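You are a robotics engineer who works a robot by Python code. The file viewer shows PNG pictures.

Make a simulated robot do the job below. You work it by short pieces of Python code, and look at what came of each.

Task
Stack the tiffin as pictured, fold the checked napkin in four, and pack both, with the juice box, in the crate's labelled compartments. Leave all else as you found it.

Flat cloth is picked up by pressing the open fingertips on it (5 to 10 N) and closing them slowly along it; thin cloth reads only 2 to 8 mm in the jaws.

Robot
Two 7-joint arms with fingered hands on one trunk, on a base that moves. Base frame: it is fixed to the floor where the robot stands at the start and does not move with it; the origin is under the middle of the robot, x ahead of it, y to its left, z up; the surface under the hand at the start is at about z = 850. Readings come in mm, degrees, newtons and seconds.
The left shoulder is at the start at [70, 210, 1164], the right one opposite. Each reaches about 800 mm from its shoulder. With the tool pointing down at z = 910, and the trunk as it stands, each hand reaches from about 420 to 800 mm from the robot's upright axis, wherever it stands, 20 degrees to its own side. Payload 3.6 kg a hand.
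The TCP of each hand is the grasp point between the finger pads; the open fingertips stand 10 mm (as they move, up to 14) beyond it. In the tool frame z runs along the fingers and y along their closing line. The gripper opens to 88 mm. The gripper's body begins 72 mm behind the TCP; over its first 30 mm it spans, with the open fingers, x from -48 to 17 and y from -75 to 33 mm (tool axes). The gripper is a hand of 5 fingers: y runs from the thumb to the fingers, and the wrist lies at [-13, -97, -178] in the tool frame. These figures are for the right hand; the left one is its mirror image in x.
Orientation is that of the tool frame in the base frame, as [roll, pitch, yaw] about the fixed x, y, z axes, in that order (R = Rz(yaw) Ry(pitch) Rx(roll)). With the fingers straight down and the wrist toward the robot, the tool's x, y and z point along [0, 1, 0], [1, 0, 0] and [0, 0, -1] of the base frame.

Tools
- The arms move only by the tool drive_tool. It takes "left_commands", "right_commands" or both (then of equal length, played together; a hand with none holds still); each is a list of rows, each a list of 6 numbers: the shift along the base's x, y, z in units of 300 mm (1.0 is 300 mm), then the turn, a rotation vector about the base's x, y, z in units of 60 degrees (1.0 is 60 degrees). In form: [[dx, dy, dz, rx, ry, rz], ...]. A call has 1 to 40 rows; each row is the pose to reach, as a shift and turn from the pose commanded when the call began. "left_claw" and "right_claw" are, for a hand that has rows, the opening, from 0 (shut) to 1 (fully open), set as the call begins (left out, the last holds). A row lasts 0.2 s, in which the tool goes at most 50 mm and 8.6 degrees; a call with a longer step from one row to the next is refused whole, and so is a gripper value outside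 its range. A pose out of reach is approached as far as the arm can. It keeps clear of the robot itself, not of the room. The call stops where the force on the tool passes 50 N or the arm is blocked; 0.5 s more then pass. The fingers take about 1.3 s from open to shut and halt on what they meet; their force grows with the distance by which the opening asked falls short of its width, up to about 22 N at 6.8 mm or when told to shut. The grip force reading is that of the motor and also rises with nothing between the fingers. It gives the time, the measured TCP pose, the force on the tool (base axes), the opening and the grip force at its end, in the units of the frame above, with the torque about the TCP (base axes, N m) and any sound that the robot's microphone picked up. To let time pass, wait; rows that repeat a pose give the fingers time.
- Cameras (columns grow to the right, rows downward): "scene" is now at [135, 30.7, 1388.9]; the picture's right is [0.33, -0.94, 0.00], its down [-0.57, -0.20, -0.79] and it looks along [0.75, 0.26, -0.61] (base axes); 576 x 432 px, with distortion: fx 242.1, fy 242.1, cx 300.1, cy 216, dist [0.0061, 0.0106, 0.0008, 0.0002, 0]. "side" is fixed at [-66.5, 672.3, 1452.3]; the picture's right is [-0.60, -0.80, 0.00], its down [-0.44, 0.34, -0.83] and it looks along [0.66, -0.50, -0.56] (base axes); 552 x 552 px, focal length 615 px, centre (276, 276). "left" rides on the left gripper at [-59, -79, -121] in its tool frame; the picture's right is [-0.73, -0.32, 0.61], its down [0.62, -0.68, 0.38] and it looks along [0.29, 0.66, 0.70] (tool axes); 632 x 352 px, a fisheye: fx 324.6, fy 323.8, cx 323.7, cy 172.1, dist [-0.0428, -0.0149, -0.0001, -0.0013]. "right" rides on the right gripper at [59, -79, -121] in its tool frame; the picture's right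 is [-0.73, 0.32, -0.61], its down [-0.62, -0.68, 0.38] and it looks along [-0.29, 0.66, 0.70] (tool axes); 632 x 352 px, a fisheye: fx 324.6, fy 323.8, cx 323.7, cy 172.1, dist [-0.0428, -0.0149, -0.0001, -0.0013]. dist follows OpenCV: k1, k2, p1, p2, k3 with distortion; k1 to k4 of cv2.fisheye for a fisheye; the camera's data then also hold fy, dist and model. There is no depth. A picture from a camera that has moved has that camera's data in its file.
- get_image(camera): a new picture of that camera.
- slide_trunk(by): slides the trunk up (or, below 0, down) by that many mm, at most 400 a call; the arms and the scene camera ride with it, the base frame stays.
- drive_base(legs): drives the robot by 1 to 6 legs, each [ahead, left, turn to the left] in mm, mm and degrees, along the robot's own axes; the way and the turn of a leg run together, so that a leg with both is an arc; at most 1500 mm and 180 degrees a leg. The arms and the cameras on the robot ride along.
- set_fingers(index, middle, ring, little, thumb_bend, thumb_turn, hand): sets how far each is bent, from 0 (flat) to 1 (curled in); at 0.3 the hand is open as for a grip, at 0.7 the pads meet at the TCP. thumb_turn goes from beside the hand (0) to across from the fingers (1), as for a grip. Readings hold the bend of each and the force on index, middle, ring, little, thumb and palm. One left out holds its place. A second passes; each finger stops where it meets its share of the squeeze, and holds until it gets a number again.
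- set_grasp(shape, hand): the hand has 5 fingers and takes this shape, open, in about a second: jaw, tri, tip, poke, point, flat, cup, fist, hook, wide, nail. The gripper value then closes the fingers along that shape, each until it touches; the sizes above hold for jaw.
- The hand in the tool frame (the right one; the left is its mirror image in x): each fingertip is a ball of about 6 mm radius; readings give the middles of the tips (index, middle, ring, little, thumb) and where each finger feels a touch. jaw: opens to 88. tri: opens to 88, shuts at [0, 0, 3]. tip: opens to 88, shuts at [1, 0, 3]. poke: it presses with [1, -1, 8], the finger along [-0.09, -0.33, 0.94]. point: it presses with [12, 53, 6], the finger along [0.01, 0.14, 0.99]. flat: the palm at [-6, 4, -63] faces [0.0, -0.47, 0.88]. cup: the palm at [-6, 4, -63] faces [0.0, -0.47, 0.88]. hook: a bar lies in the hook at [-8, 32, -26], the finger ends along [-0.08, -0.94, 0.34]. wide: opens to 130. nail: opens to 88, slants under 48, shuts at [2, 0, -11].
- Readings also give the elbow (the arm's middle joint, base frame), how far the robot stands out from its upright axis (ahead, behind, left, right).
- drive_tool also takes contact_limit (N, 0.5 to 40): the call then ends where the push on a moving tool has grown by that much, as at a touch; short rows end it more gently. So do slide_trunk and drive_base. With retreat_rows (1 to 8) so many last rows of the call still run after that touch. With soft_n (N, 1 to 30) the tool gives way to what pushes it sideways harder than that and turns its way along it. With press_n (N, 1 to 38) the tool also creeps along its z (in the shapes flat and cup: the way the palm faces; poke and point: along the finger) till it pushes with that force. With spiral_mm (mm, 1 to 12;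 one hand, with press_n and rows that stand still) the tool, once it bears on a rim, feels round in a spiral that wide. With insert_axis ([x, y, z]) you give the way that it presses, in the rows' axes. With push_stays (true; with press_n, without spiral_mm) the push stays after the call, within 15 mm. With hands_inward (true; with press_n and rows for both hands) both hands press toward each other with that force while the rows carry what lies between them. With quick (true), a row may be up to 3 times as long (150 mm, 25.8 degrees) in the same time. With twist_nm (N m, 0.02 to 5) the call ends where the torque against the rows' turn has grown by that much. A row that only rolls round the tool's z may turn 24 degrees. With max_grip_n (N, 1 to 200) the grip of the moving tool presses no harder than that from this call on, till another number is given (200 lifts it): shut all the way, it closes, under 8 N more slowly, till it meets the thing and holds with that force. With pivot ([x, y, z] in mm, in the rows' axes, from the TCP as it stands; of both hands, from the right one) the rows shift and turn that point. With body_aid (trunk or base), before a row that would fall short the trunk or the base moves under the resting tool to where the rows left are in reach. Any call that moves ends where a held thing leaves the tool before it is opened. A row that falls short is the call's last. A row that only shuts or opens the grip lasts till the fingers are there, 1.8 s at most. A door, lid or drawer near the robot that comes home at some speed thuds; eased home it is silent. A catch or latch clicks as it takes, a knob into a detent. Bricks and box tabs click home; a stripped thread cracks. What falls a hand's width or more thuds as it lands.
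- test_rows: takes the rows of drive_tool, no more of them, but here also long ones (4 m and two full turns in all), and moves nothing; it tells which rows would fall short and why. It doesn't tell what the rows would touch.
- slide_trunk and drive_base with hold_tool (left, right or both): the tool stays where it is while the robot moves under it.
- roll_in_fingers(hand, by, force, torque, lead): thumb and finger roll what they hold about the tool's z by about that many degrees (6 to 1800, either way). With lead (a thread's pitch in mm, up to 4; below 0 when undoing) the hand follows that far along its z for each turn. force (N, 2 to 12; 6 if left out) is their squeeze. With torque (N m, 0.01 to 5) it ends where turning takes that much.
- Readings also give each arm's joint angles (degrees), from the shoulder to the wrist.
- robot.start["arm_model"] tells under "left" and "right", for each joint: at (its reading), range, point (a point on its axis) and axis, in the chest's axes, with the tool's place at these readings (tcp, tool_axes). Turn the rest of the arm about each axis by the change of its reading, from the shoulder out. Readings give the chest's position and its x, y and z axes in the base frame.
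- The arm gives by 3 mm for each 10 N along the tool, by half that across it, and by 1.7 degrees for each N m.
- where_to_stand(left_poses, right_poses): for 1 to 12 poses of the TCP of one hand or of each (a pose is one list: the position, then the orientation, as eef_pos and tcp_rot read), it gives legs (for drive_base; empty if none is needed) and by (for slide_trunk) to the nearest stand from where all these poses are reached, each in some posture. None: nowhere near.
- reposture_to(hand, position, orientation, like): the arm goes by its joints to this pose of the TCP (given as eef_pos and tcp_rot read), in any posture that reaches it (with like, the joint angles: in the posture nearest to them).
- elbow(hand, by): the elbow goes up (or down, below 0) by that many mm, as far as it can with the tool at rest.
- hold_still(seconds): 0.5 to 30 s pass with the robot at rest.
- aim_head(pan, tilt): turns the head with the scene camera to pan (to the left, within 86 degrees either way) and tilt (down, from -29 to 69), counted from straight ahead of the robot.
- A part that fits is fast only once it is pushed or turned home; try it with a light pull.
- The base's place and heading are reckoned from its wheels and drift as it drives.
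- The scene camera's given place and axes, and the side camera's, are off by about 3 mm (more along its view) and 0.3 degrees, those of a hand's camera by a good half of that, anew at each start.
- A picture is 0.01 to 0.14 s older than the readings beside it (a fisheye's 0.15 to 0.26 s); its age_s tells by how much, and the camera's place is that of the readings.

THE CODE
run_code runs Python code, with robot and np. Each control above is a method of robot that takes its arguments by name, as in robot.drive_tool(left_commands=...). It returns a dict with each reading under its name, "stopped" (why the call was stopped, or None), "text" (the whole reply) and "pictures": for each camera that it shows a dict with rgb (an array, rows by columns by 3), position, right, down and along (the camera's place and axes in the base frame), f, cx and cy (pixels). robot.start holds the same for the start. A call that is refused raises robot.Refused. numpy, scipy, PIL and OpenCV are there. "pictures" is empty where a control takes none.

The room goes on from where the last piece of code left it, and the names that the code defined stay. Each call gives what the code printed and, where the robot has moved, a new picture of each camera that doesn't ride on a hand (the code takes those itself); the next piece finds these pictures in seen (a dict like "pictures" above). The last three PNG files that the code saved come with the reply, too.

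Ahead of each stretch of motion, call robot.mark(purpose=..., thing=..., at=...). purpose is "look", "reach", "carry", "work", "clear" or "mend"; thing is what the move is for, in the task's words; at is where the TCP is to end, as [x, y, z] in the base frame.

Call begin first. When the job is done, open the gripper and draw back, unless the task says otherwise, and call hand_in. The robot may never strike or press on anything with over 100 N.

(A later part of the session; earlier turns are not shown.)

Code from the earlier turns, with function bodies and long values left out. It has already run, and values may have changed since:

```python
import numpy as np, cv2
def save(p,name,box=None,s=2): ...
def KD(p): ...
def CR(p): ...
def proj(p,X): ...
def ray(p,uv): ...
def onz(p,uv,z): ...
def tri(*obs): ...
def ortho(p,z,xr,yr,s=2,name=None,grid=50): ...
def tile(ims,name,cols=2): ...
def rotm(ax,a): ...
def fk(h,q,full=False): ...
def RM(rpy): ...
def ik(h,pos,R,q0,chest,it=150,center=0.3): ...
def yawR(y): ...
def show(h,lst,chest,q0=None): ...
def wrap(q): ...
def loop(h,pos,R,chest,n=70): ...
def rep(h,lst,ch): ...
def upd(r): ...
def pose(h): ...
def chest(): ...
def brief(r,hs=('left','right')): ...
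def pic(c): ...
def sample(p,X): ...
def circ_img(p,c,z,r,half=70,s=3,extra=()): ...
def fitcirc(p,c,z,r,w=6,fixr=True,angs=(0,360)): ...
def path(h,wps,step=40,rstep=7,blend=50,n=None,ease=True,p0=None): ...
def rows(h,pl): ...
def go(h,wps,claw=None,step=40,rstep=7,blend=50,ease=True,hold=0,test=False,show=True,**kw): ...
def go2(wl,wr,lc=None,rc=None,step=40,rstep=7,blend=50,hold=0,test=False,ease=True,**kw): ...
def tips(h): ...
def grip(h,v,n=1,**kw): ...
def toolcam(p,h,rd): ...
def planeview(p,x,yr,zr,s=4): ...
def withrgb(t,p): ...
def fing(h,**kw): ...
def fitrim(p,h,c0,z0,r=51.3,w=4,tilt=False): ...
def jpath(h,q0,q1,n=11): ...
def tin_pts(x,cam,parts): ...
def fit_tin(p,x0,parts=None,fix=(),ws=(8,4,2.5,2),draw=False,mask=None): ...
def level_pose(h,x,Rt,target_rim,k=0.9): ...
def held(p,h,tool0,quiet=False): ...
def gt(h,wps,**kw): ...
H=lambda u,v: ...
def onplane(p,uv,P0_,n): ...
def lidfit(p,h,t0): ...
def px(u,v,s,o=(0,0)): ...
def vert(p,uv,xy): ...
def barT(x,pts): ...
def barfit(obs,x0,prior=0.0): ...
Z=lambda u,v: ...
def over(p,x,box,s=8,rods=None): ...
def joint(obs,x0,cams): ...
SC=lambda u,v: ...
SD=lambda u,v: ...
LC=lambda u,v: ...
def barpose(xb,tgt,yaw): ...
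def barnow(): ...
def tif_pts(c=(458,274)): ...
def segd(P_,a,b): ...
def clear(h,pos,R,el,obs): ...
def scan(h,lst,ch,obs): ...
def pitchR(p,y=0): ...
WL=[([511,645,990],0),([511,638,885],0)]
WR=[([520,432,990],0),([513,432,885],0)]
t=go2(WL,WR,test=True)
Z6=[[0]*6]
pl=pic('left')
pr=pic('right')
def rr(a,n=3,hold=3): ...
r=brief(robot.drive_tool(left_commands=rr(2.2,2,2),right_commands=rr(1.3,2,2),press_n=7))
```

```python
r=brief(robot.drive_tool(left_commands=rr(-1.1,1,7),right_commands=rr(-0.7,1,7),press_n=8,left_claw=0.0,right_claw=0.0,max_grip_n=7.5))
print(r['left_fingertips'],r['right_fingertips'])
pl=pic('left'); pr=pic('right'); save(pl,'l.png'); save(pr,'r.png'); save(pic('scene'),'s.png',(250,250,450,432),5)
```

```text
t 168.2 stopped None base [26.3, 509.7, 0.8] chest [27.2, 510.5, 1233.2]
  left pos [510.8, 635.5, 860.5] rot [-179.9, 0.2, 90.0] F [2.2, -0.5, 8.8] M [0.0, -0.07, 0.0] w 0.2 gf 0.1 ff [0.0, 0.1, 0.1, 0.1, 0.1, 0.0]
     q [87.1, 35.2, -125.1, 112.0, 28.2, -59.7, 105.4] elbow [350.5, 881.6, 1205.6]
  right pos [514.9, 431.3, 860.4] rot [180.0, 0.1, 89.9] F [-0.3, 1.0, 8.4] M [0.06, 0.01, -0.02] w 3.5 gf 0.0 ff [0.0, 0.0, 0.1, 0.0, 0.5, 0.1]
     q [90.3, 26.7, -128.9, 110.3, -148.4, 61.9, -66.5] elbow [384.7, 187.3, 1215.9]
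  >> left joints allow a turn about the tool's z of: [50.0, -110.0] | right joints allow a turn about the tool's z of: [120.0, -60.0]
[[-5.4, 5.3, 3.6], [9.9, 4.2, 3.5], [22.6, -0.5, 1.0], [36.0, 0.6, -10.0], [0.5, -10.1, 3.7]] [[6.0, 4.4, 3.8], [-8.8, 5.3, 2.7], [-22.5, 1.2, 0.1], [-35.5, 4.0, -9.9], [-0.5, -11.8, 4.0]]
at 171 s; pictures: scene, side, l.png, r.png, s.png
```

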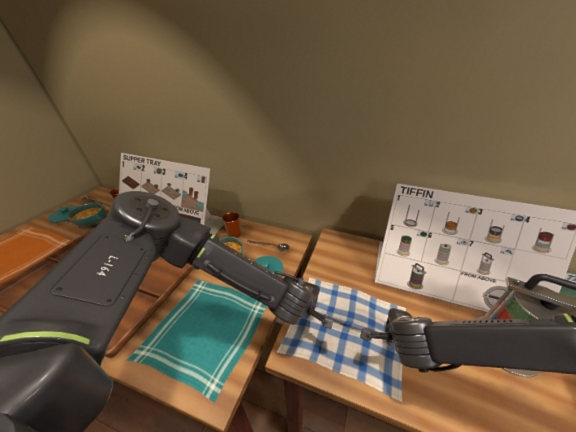

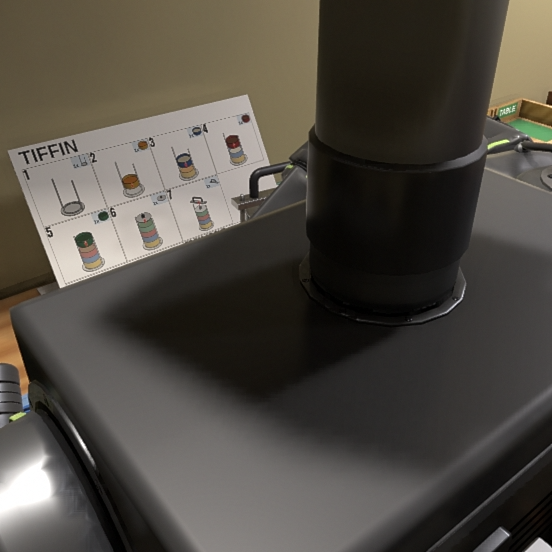

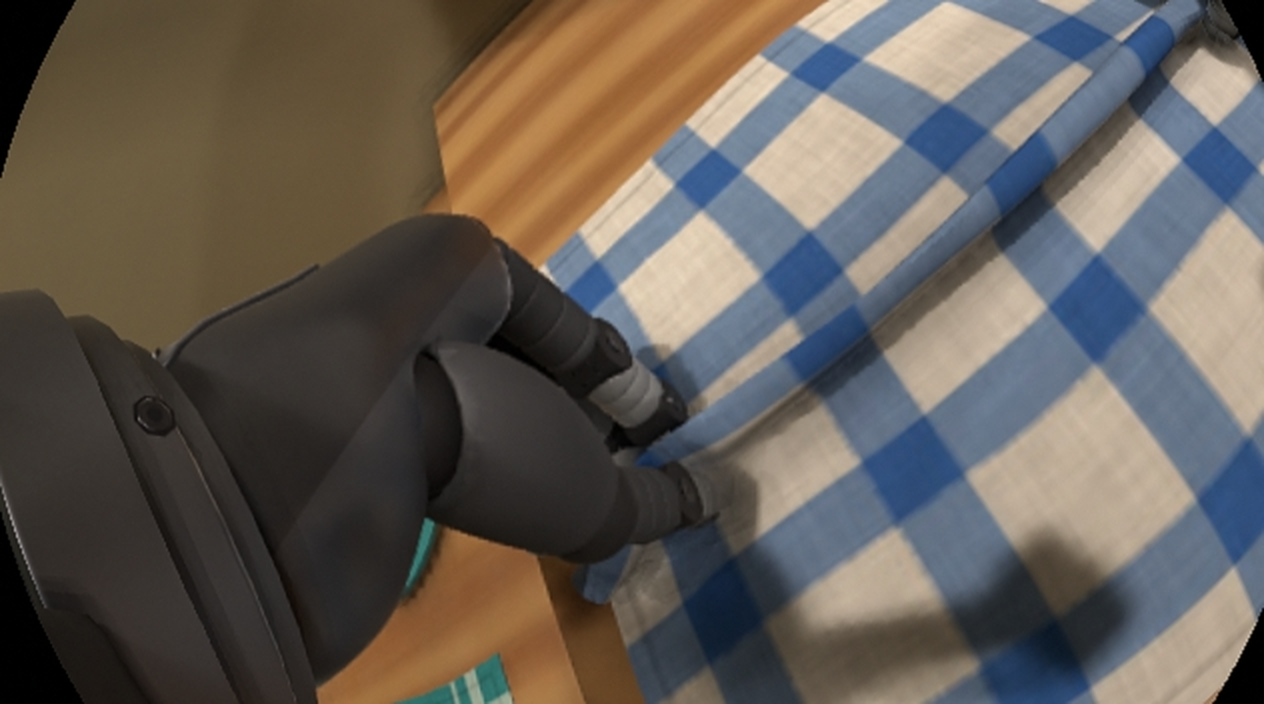

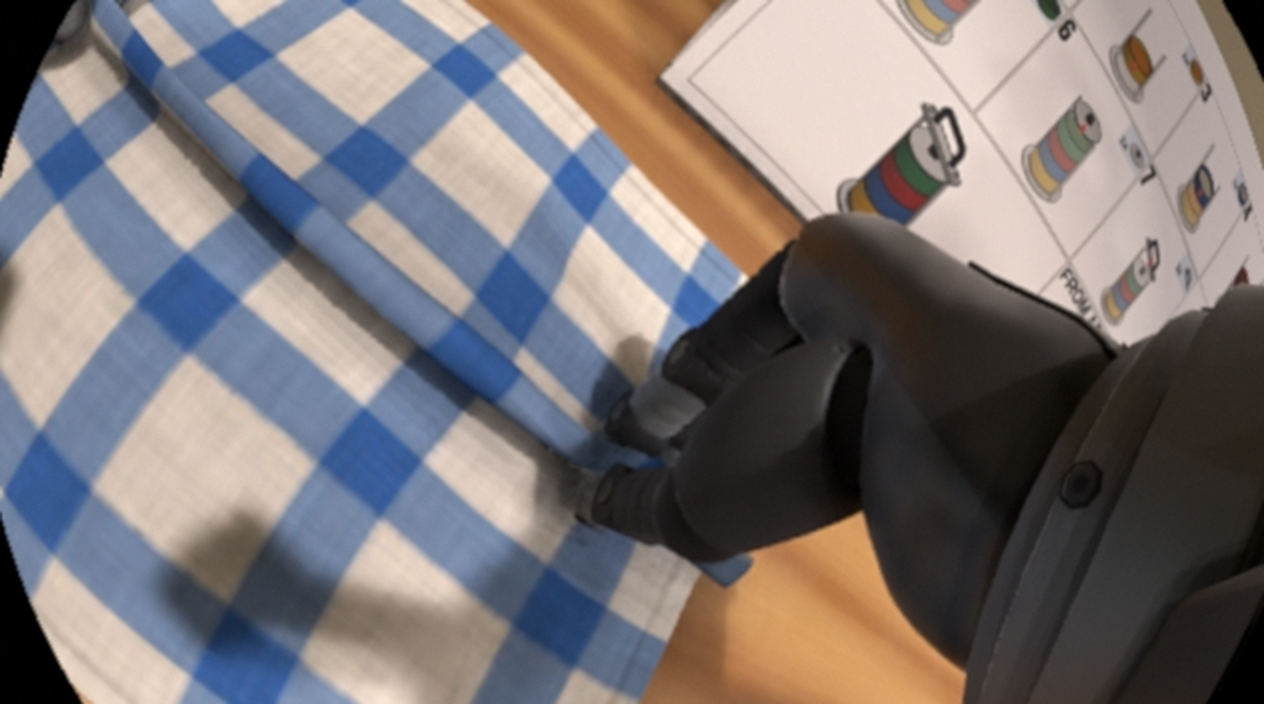

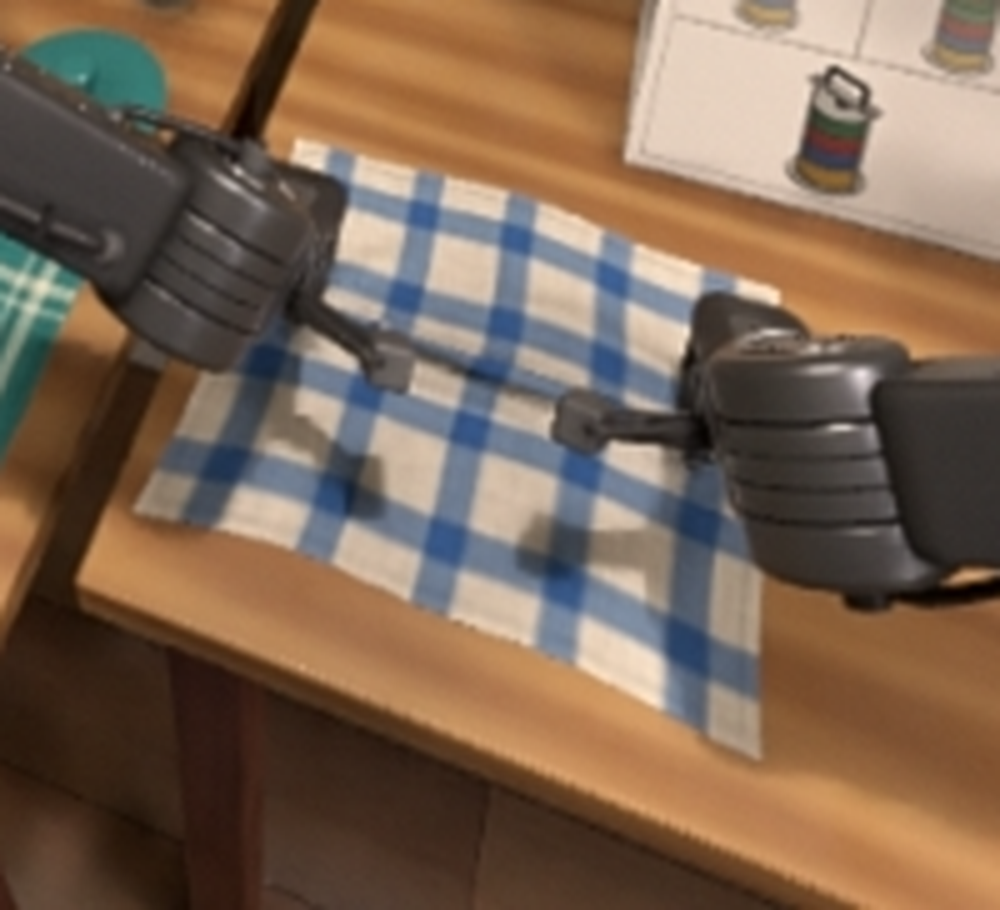

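```python
robot.mark(purpose='work',thing='checked napkin',at=[450,533,1000])
r=brief(robot.drive_tool(left_commands=Z6*1,right_commands=Z6*1,left_claw=0.0,right_claw=0.0,max_grip_n=200))
print(r['left_fingertips'],r['right_fingertips'])
WL=[([508,635.5,900],0),([452,635.5,1000],pitchR(-12))]; WR=[([512,431.3,900],0),([454,431.3,1000],pitchR(-12))]
t=go2(WL,WR,test=True,step=20)
r=go2([([509,635.5,895],0)],[([513,431.3,895],0)],step=10)
pl=pic('left'); pr=pic('right'); save(pl,'l.png'); save(pr,'r.png')
```

```text
t 172.5 stopped None base [26.2, 509.7, 0.8] chest [26.8, 510.1, 1233.2]
  left pos [510.2, 635.9, 860.6] rot [-179.9, 0.2, 89.9] F [-0.8, -0.7, 7.5] M [0.04, 0.08, 0.02] w 0.0 gf 21.9 ff [0.1, 0.1, 0.0, 0.1, 0.3, 0.1]
     q [87.1, 35.3, -125.1, 112.3, 28.2, -59.8, 105.4] elbow [351.3, 882.2, 1203.3]
  right pos [512.6, 430.8, 860.7] rot [179.9, 0.1, 90.0] F [-0.8, 0.0, 7.5] M [0.01, 0.09, 0.03] w 0.0 gf 22.2 ff [0.1, 0.0, 0.0, 0.0, 0.2, 0.0]
     q [90.3, 26.7, -128.9, 110.4, -148.5, 62.1, -66.4] elbow [385.2, 188.0, 1213.9]
  >> left joints allow a turn about the tool's z of: [50.0, -110.0] | right joints allow a turn about the tool's z of: [120.0, -60.0]
[[-4.6, 3.0, 3.9], [9.0, -1.7, 2.5], [22.7, -1.8, 1.6], [35.3, -0.4, -10.2], [-0.2, -6.2, 3.1]] [[6.6, 2.3, 3.3], [-5.4, -0.3, 2.7], [-22.6, -1.8, 0.2], [-36.2, -0.1, -10.5], [2.8, -7.7, 2.7]]
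every row is in reach
left fingertips at the last pose, as now bent (base frame): [[454.0, 630.0, 992.0], [451.0, 646.0, 994.0], [450.0, 659.0, 996.0], [454.0, 671.0, 1006.0], [446.0, 636.0, 995.0]]
right fingertips at the last pose, as now bent (base frame): [[456.0, 436.0, 993.0], [453.0, 422.0, 994.0], [454.0, 408.0, 996.0], [457.0, 395.0, 1006.0], [447.0, 431.0, 995.0]]
t 174.8 stopped None base [26.2, 509.7, 0.8] chest [28.1, 510.4, 1233.6]
  left pos [507.6, 637.6, 890.1] rot [-179.8, 0.2, 90.0] F [-0.5, -1.6, -0.4] M [-0.02, 0.0, 0.0] w 0.0 gf 22.3 ff [0.1, 0.0, 0.0, 0.0, 0.1, 0.0]
     q [90.7, 37.5, -123.6, 116.7, 31.7, -62.0, 103.3] elbow [346.6, 891.1, 1222.2]
  right pos [514.2, 431.5, 890.5] rot [-180.0, 0.1, 90.0] F [0.3, 1.2, 0.0] M [-0.03, 0.01, -0.01] w 0.0 gf 22.6 ff [0.0, 0.0, 0.0, 0.1, 0.1, 0.0]
     q [94.5, 28.4, -127.6, 114.3, -144.7, 63.5, -68.4] elbow [383.5, 181.5, 1240.0]
  >> left joints allow a turn about the tool's z of: [50.0, -110.0] | right joints allow a turn about the tool's z of: [120.0, -60.0]
at 175 s; pictures: scene, side, l.png, r.png
```

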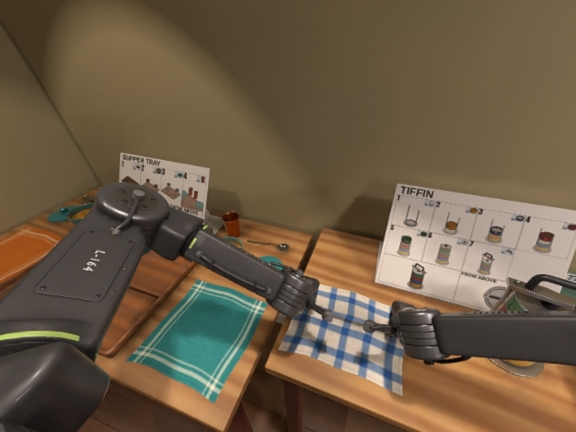

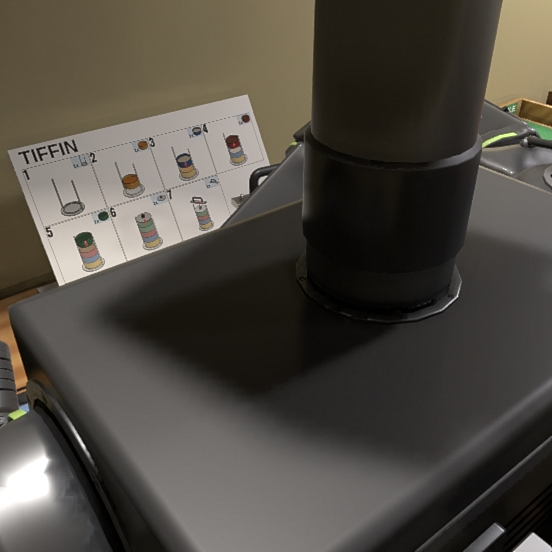

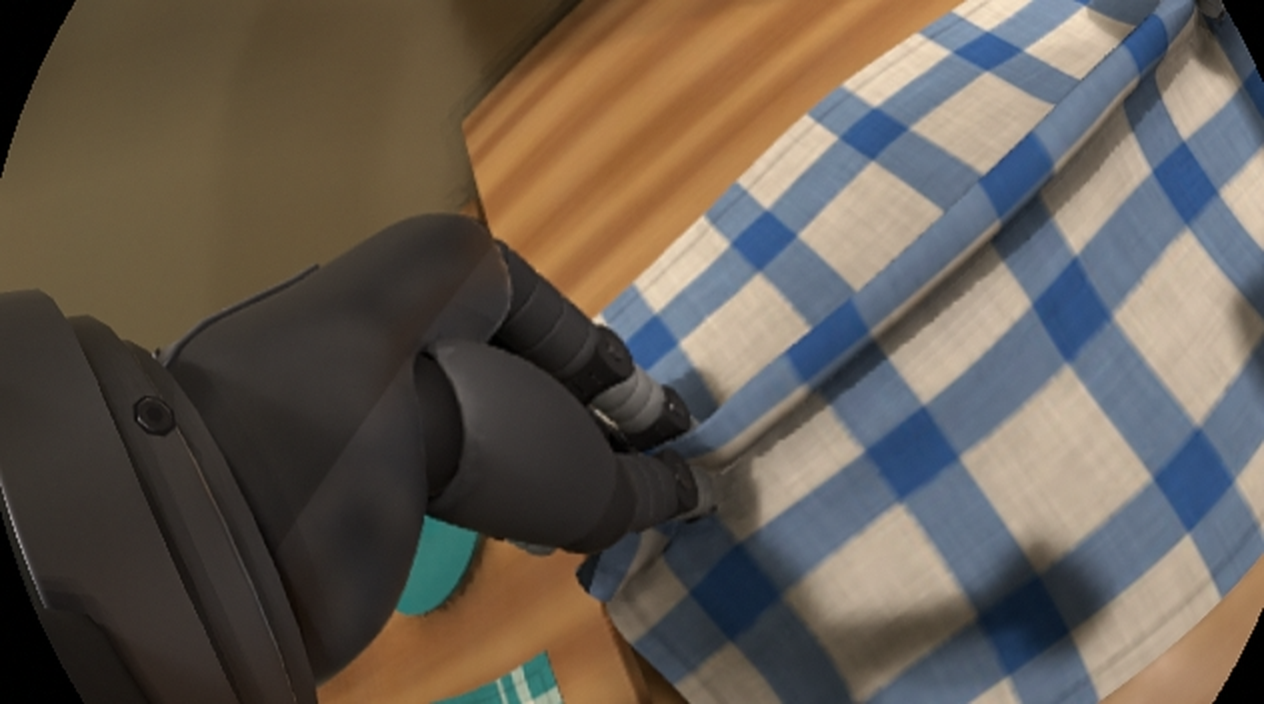

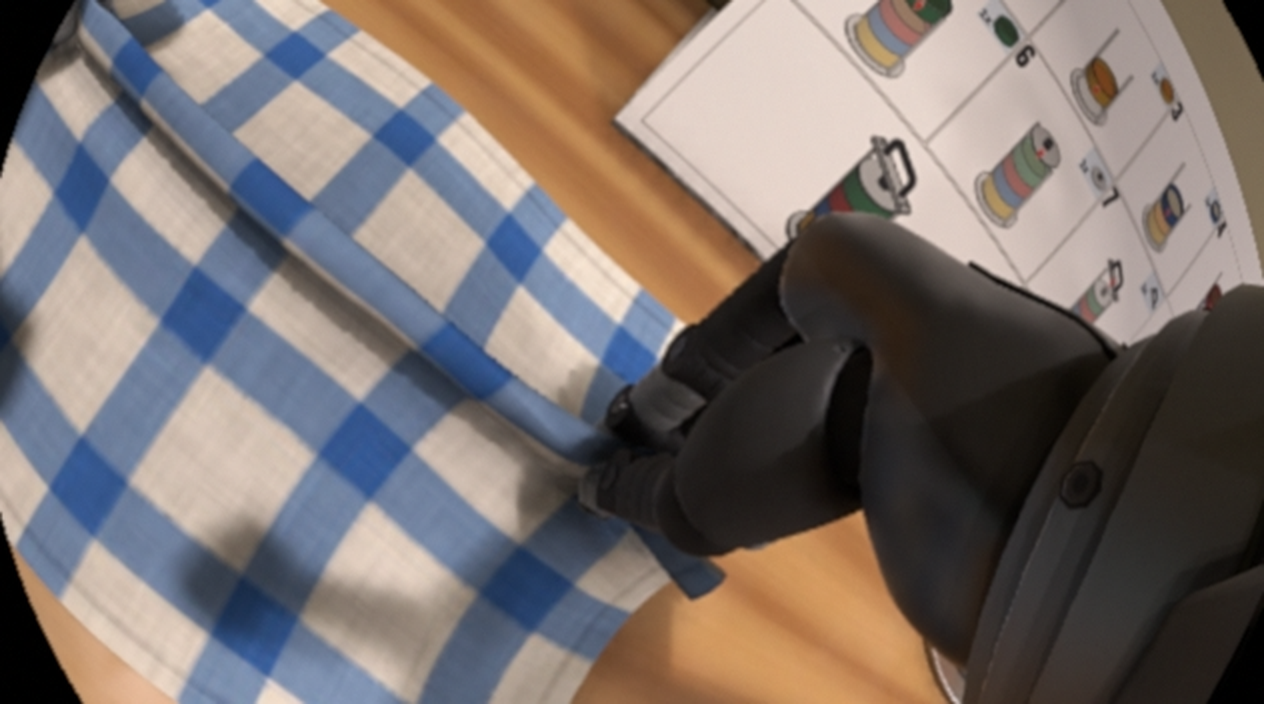

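```python
WL=[([495,637,950],0),([455,637,1003],pitchR(-10))]; WR=[([498,431.3,950],0),([456,431.3,1003],pitchR(-10))]
r=go2(WL,WR,step=20)
pl=pic('left'); pr=pic('right'); save(pl,'l.png'); save(pr,'r.png'); save(pic('scene'),'s.png',(250,230,470,432),5)
```

```text
t 177.2 stopped None base [26.2, 509.7, 0.8] chest [27.8, 510.2, 1233.1]
  left pos [455.8, 635.3, 1004.9] rot [-170.1, -0.2, 90.1] F [0.6, -0.3, 0.2] M [0.01, 0.02, 0.01] w 0.0 gf 22.3 ff [0.1, 0.0, 0.1, 0.0, 0.1, 0.0]
     q [108.3, 42.8, -117.7, 129.7, 61.9, -69.2, 92.9] elbow [319.9, 912.4, 1297.9]
  right pos [457.0, 431.2, 1005.4] rot [-169.9, -0.4, 89.8] F [0.2, 0.7, -0.6] M [-0.02, 0.01, 0.0] w 0.0 gf 21.9 ff [0.0, 0.0, 0.0, 0.0, 0.0, 0.1]
     q [111.3, 34.8, -119.9, 128.1, -115.8, 68.0, -78.8] elbow [354.7, 154.3, 1314.9]
  >> left joints allow a turn about the tool's z of: [150.0, -100.0] | right joints allow a turn about the tool's z of: [100.0, -60.0]
at 178 s; pictures: scene, side, l.png, r.png, s.png
```

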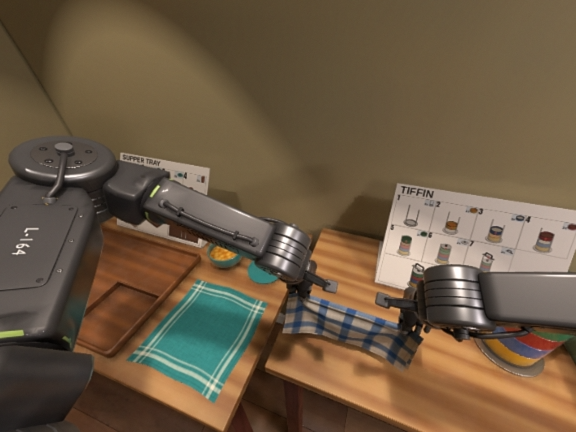

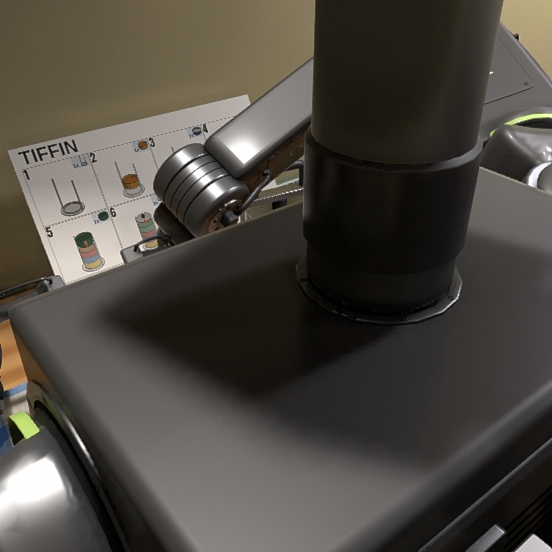

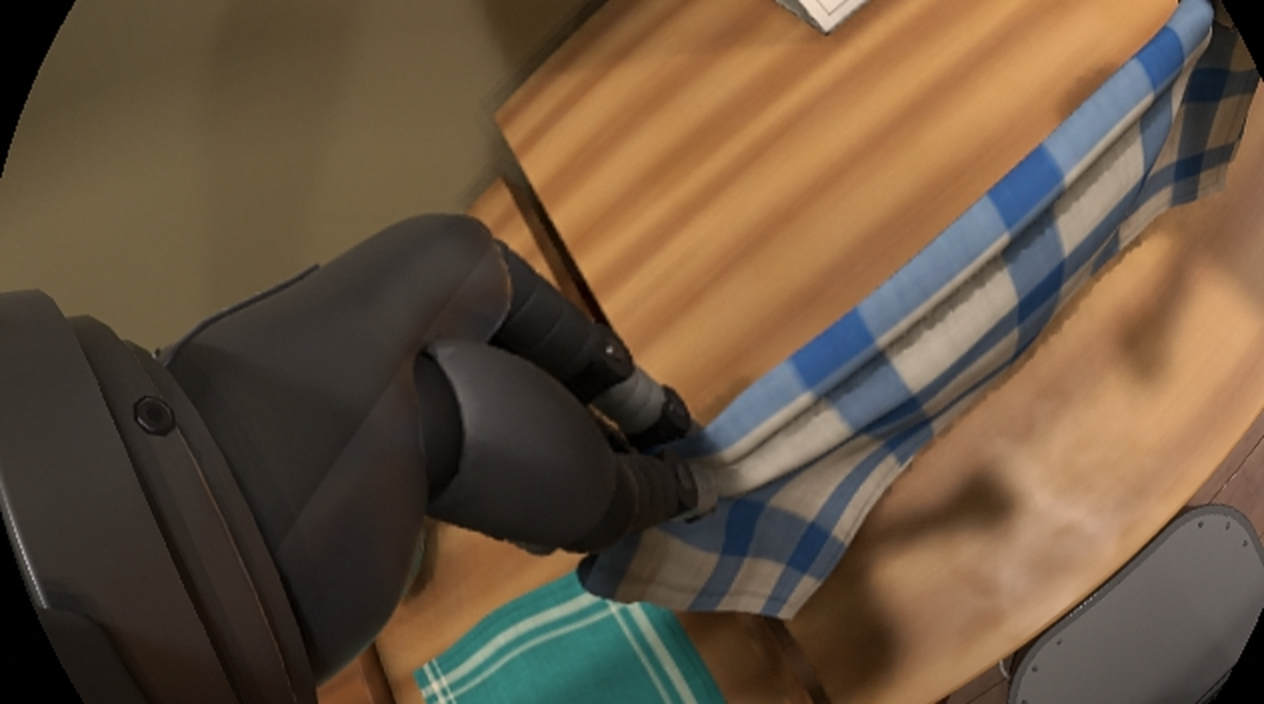

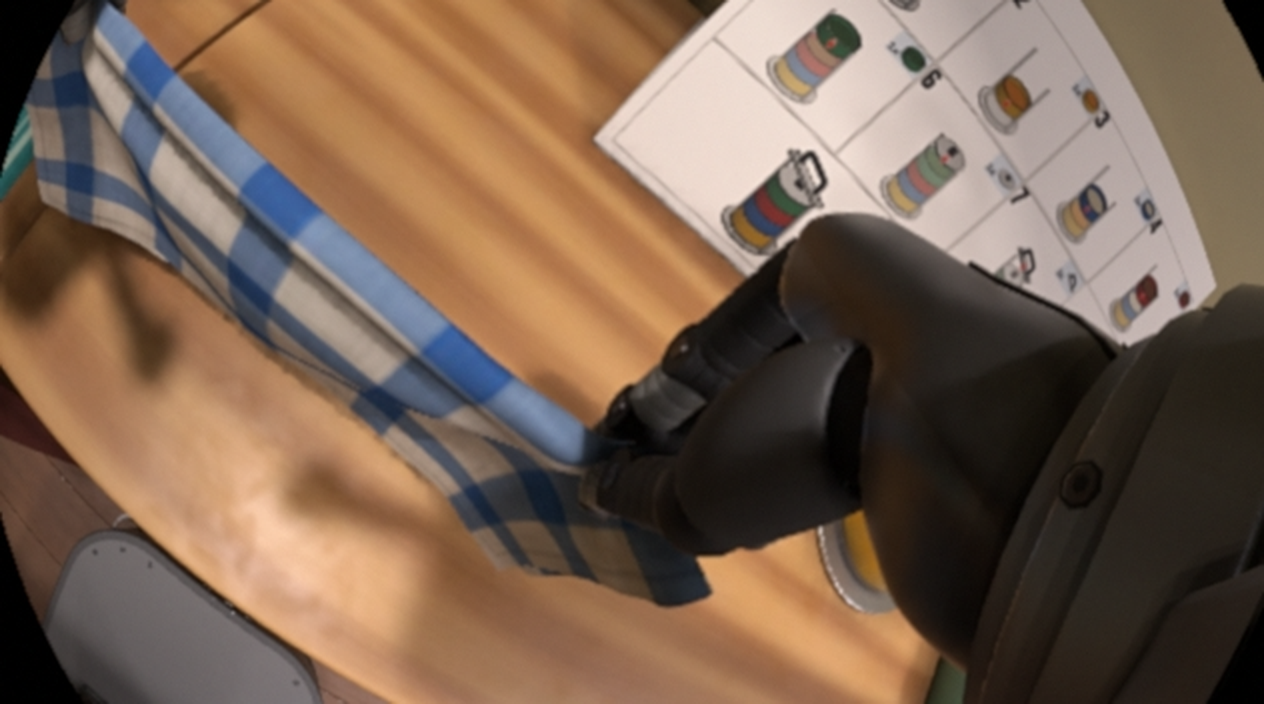

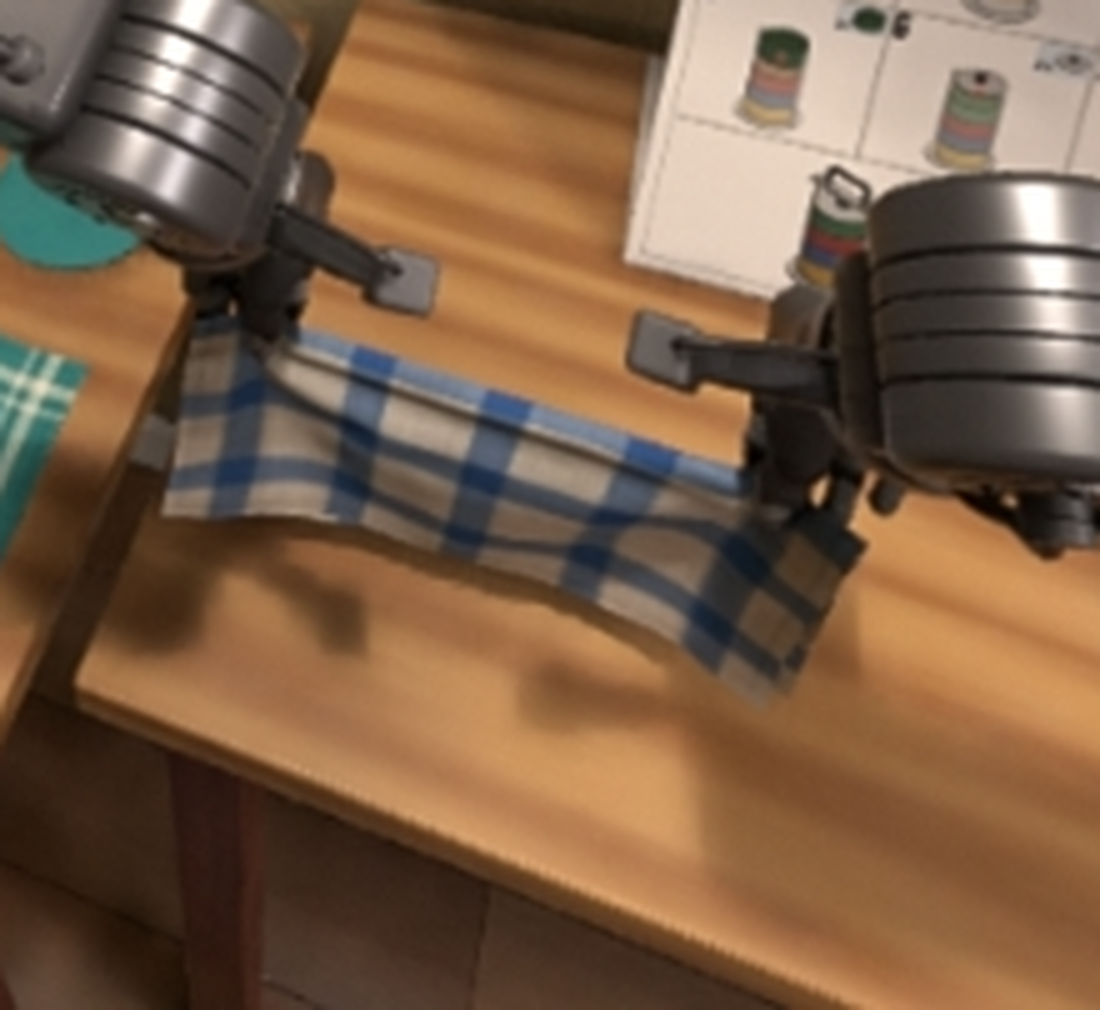

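```python
robot.mark(purpose='work',thing='checked napkin',at=[605,533,870])
def lay(y): return [([492,y,972],pitchR(-14)),([560,y,903],pitchR(-22)),([592,y,873],pitchR(-25)),([606,y,869],pitchR(-25))]
WL=lay(636.5); WR=lay(430.5)
t=go2(WL,WR,test=True,step=16,blend=20)
if t.startswith('every'):
    r=go2(WL,WR,step=16,blend=20)
    pl=pic('left'); pr=pic('right'); save(pl,'l.png'); save(pr,'r.png'); save(pic('scene'),'s.png',(250,230,470,432),5)
```

```text
every row is in reach
left fingertips at the last pose, as now bent (base frame): [[608.0, 631.0, 864.0], [605.0, 647.0, 866.0], [605.0, 660.0, 869.0], [611.0, 672.0, 878.0], [600.0, 637.0, 868.0]]
right fingertips at the last pose, as now bent (base frame): [[605.0, 436.0, 864.0], [603.0, 422.0, 865.0], [603.0, 408.0, 868.0], [609.0, 395.0, 877.0], [597.0, 431.0, 868.0]]
t 181.5 stopped None base [26.2, 509.7, 0.8] chest [29.9, 510.2, 1237.4]
  left pos [608.6, 636.8, 867.5] rot [-155.2, -0.1, 89.9] F [-0.5, -1.1, -1.2] M [-0.01, -0.04, -0.04] w 0.0 gf 22.5 ff [0.0, 0.0, 0.0, 0.1, 0.1, 0.0]
     q [84.8, 21.1, -114.8, 67.0, 85.6, -55.1, 49.8] elbow [383.4, 810.7, 1197.4]
  right pos [605.4, 430.8, 866.4] rot [-155.1, -0.1, 90.3] F [-0.2, 1.0, 0.0] M [0.03, -0.02, -0.03] w 0.0 gf 21.5 ff [0.0, 0.0, 0.1, 0.0, 0.0, 0.1]
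     q [86.6, 17.2, -118.5, 67.2, -92.4, 54.0, -124.5] elbow [400.9, 241.2, 1203.8]
  >> left joints allow a turn about the tool's z of: [60.0, -60.0] | right joints allow a turn about the tool's z of: [50.0, -30.0]
at 181 s; pictures: scene, side, l.png, r.png, s.png
```

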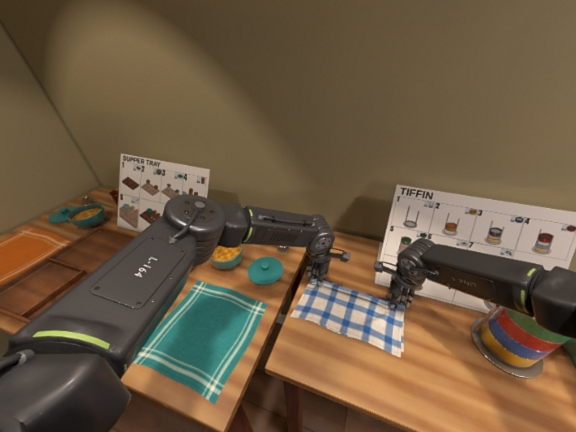

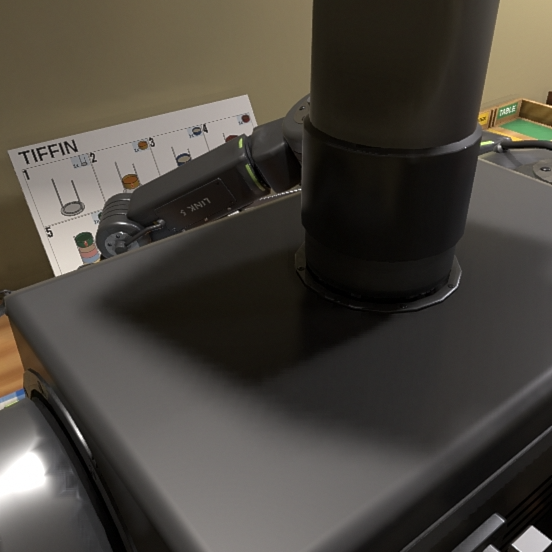

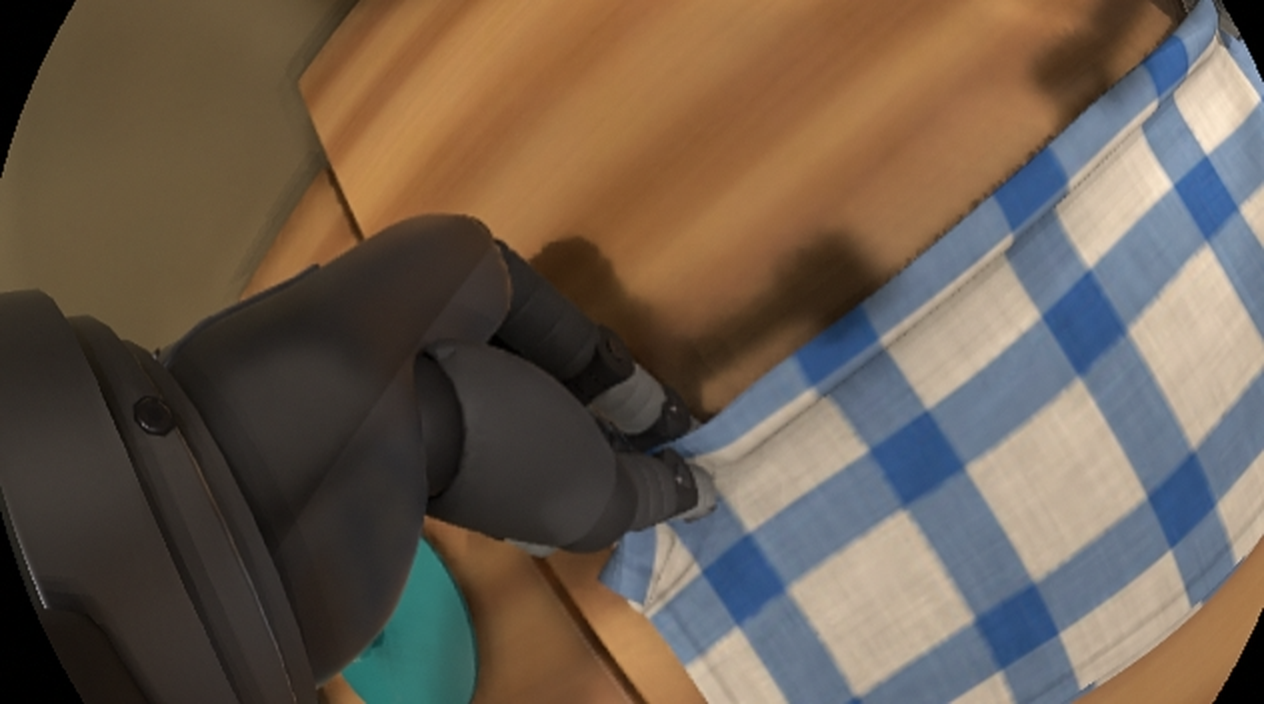

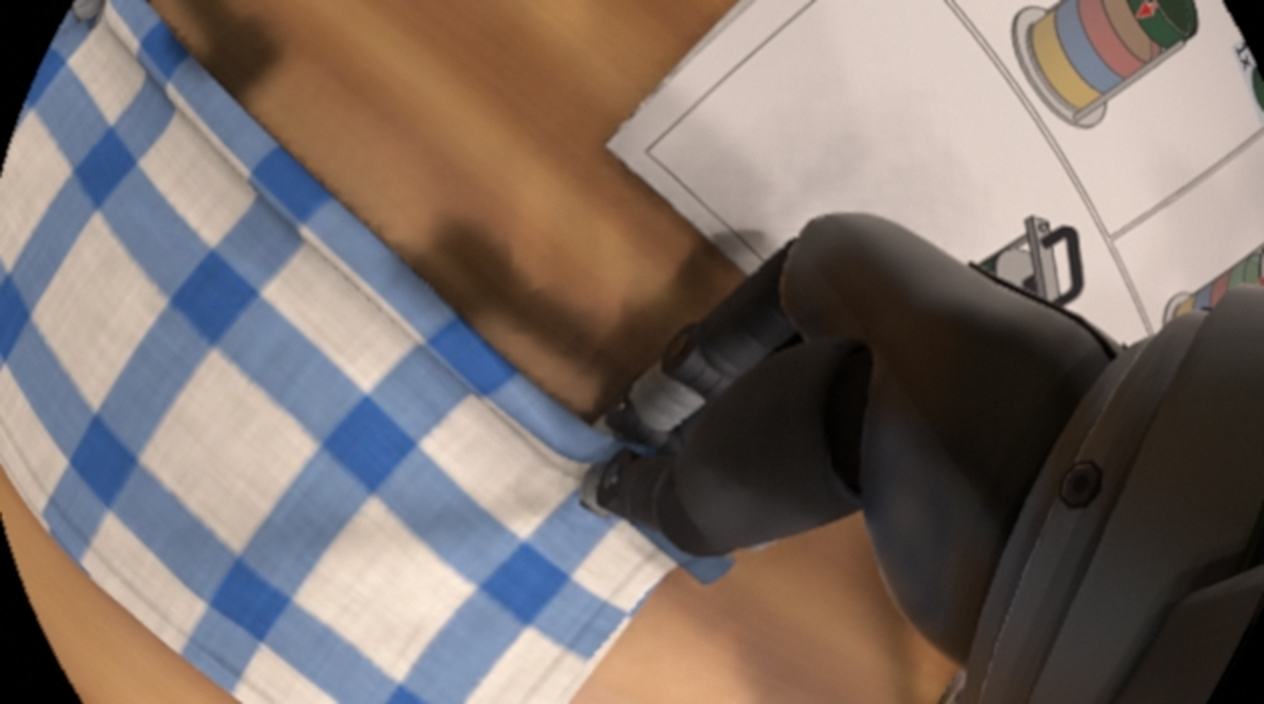

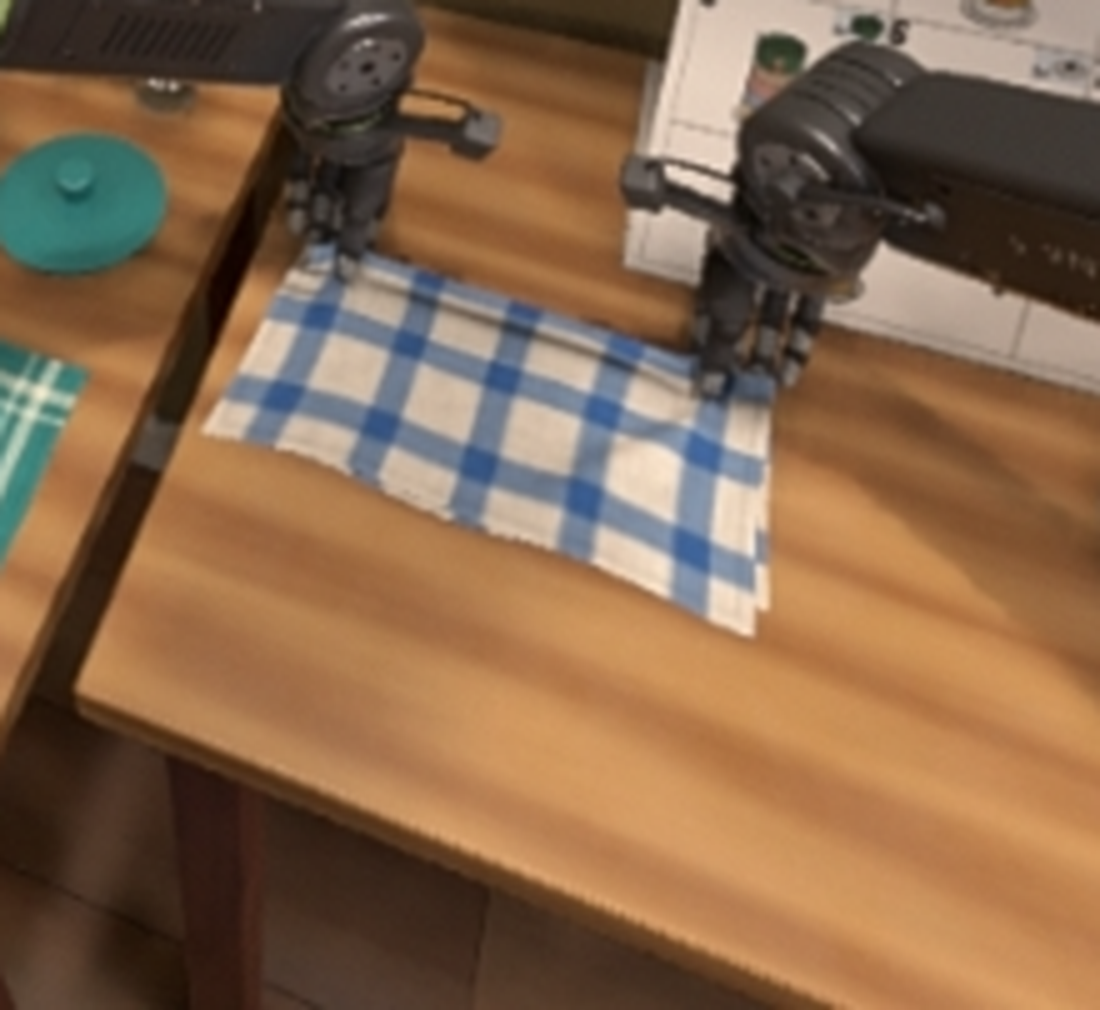

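```python
robot.mark(purpose='clear',thing='checked napkin',at=[615,533,935])
def seq(h,offs):
    return [list(np.array(o)/300)+[0,0,0] for o in offs]
offs=[(1,0,2),(3,0,5),(6,0,9),(10,0,18),(13,0,35),(14,0,55),(14,0,70)]
r=brief(robot.drive_tool(left_commands=seq('left',offs),right_commands=seq('right',offs),left_claw=0.36,right_claw=0.36))
pl=pic('left'); pr=pic('right'); pc=pic('scene'); save(pl,'l.png'); save(pc,'s.png',(250,230,470,432),5)
tile([ortho(q,853,(420,680),(360,720),2,grid=20) for q in (pl,pr,pc)],'a.png',2)
```

```text
t 183.4 stopped None base [26.2, 509.7, 0.8] chest [30.0, 510.2, 1237.4]
  left pos [619.6, 634.7, 938.0] rot [-155.3, -0.1, 89.9] F [0.2, -0.3, 0.2] M [0.0, 0.01, 0.03] w 32.7 gf 0.1 ff [0.0, 0.0, 0.0, 0.0, 0.0, 0.1]
     q [90.9, 22.6, -110.7, 69.4, 88.4, -62.7, 48.0] elbow [385.6, 822.2, 1230.7]
  right pos [618.7, 429.8, 937.0] rot [-155.1, -0.1, 90.3] F [-0.2, -0.1, -0.1] M [0.0, 0.05, 0.02] w 32.6 gf 0.1 ff [0.0, 0.0, 0.1, 0.0, 0.0, 0.1]
     q [93.2, 19.1, -115.2, 69.6, -88.6, 60.7, -127.1] elbow [401.4, 232.9, 1241.9]
  >> left joints allow a turn about the tool's z of: [70.0, -50.0] | right joints allow a turn about the tool's z of: [50.0, -30.0]
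at 183 s; pictures: scene, side, l.png, s.png, a.png
```

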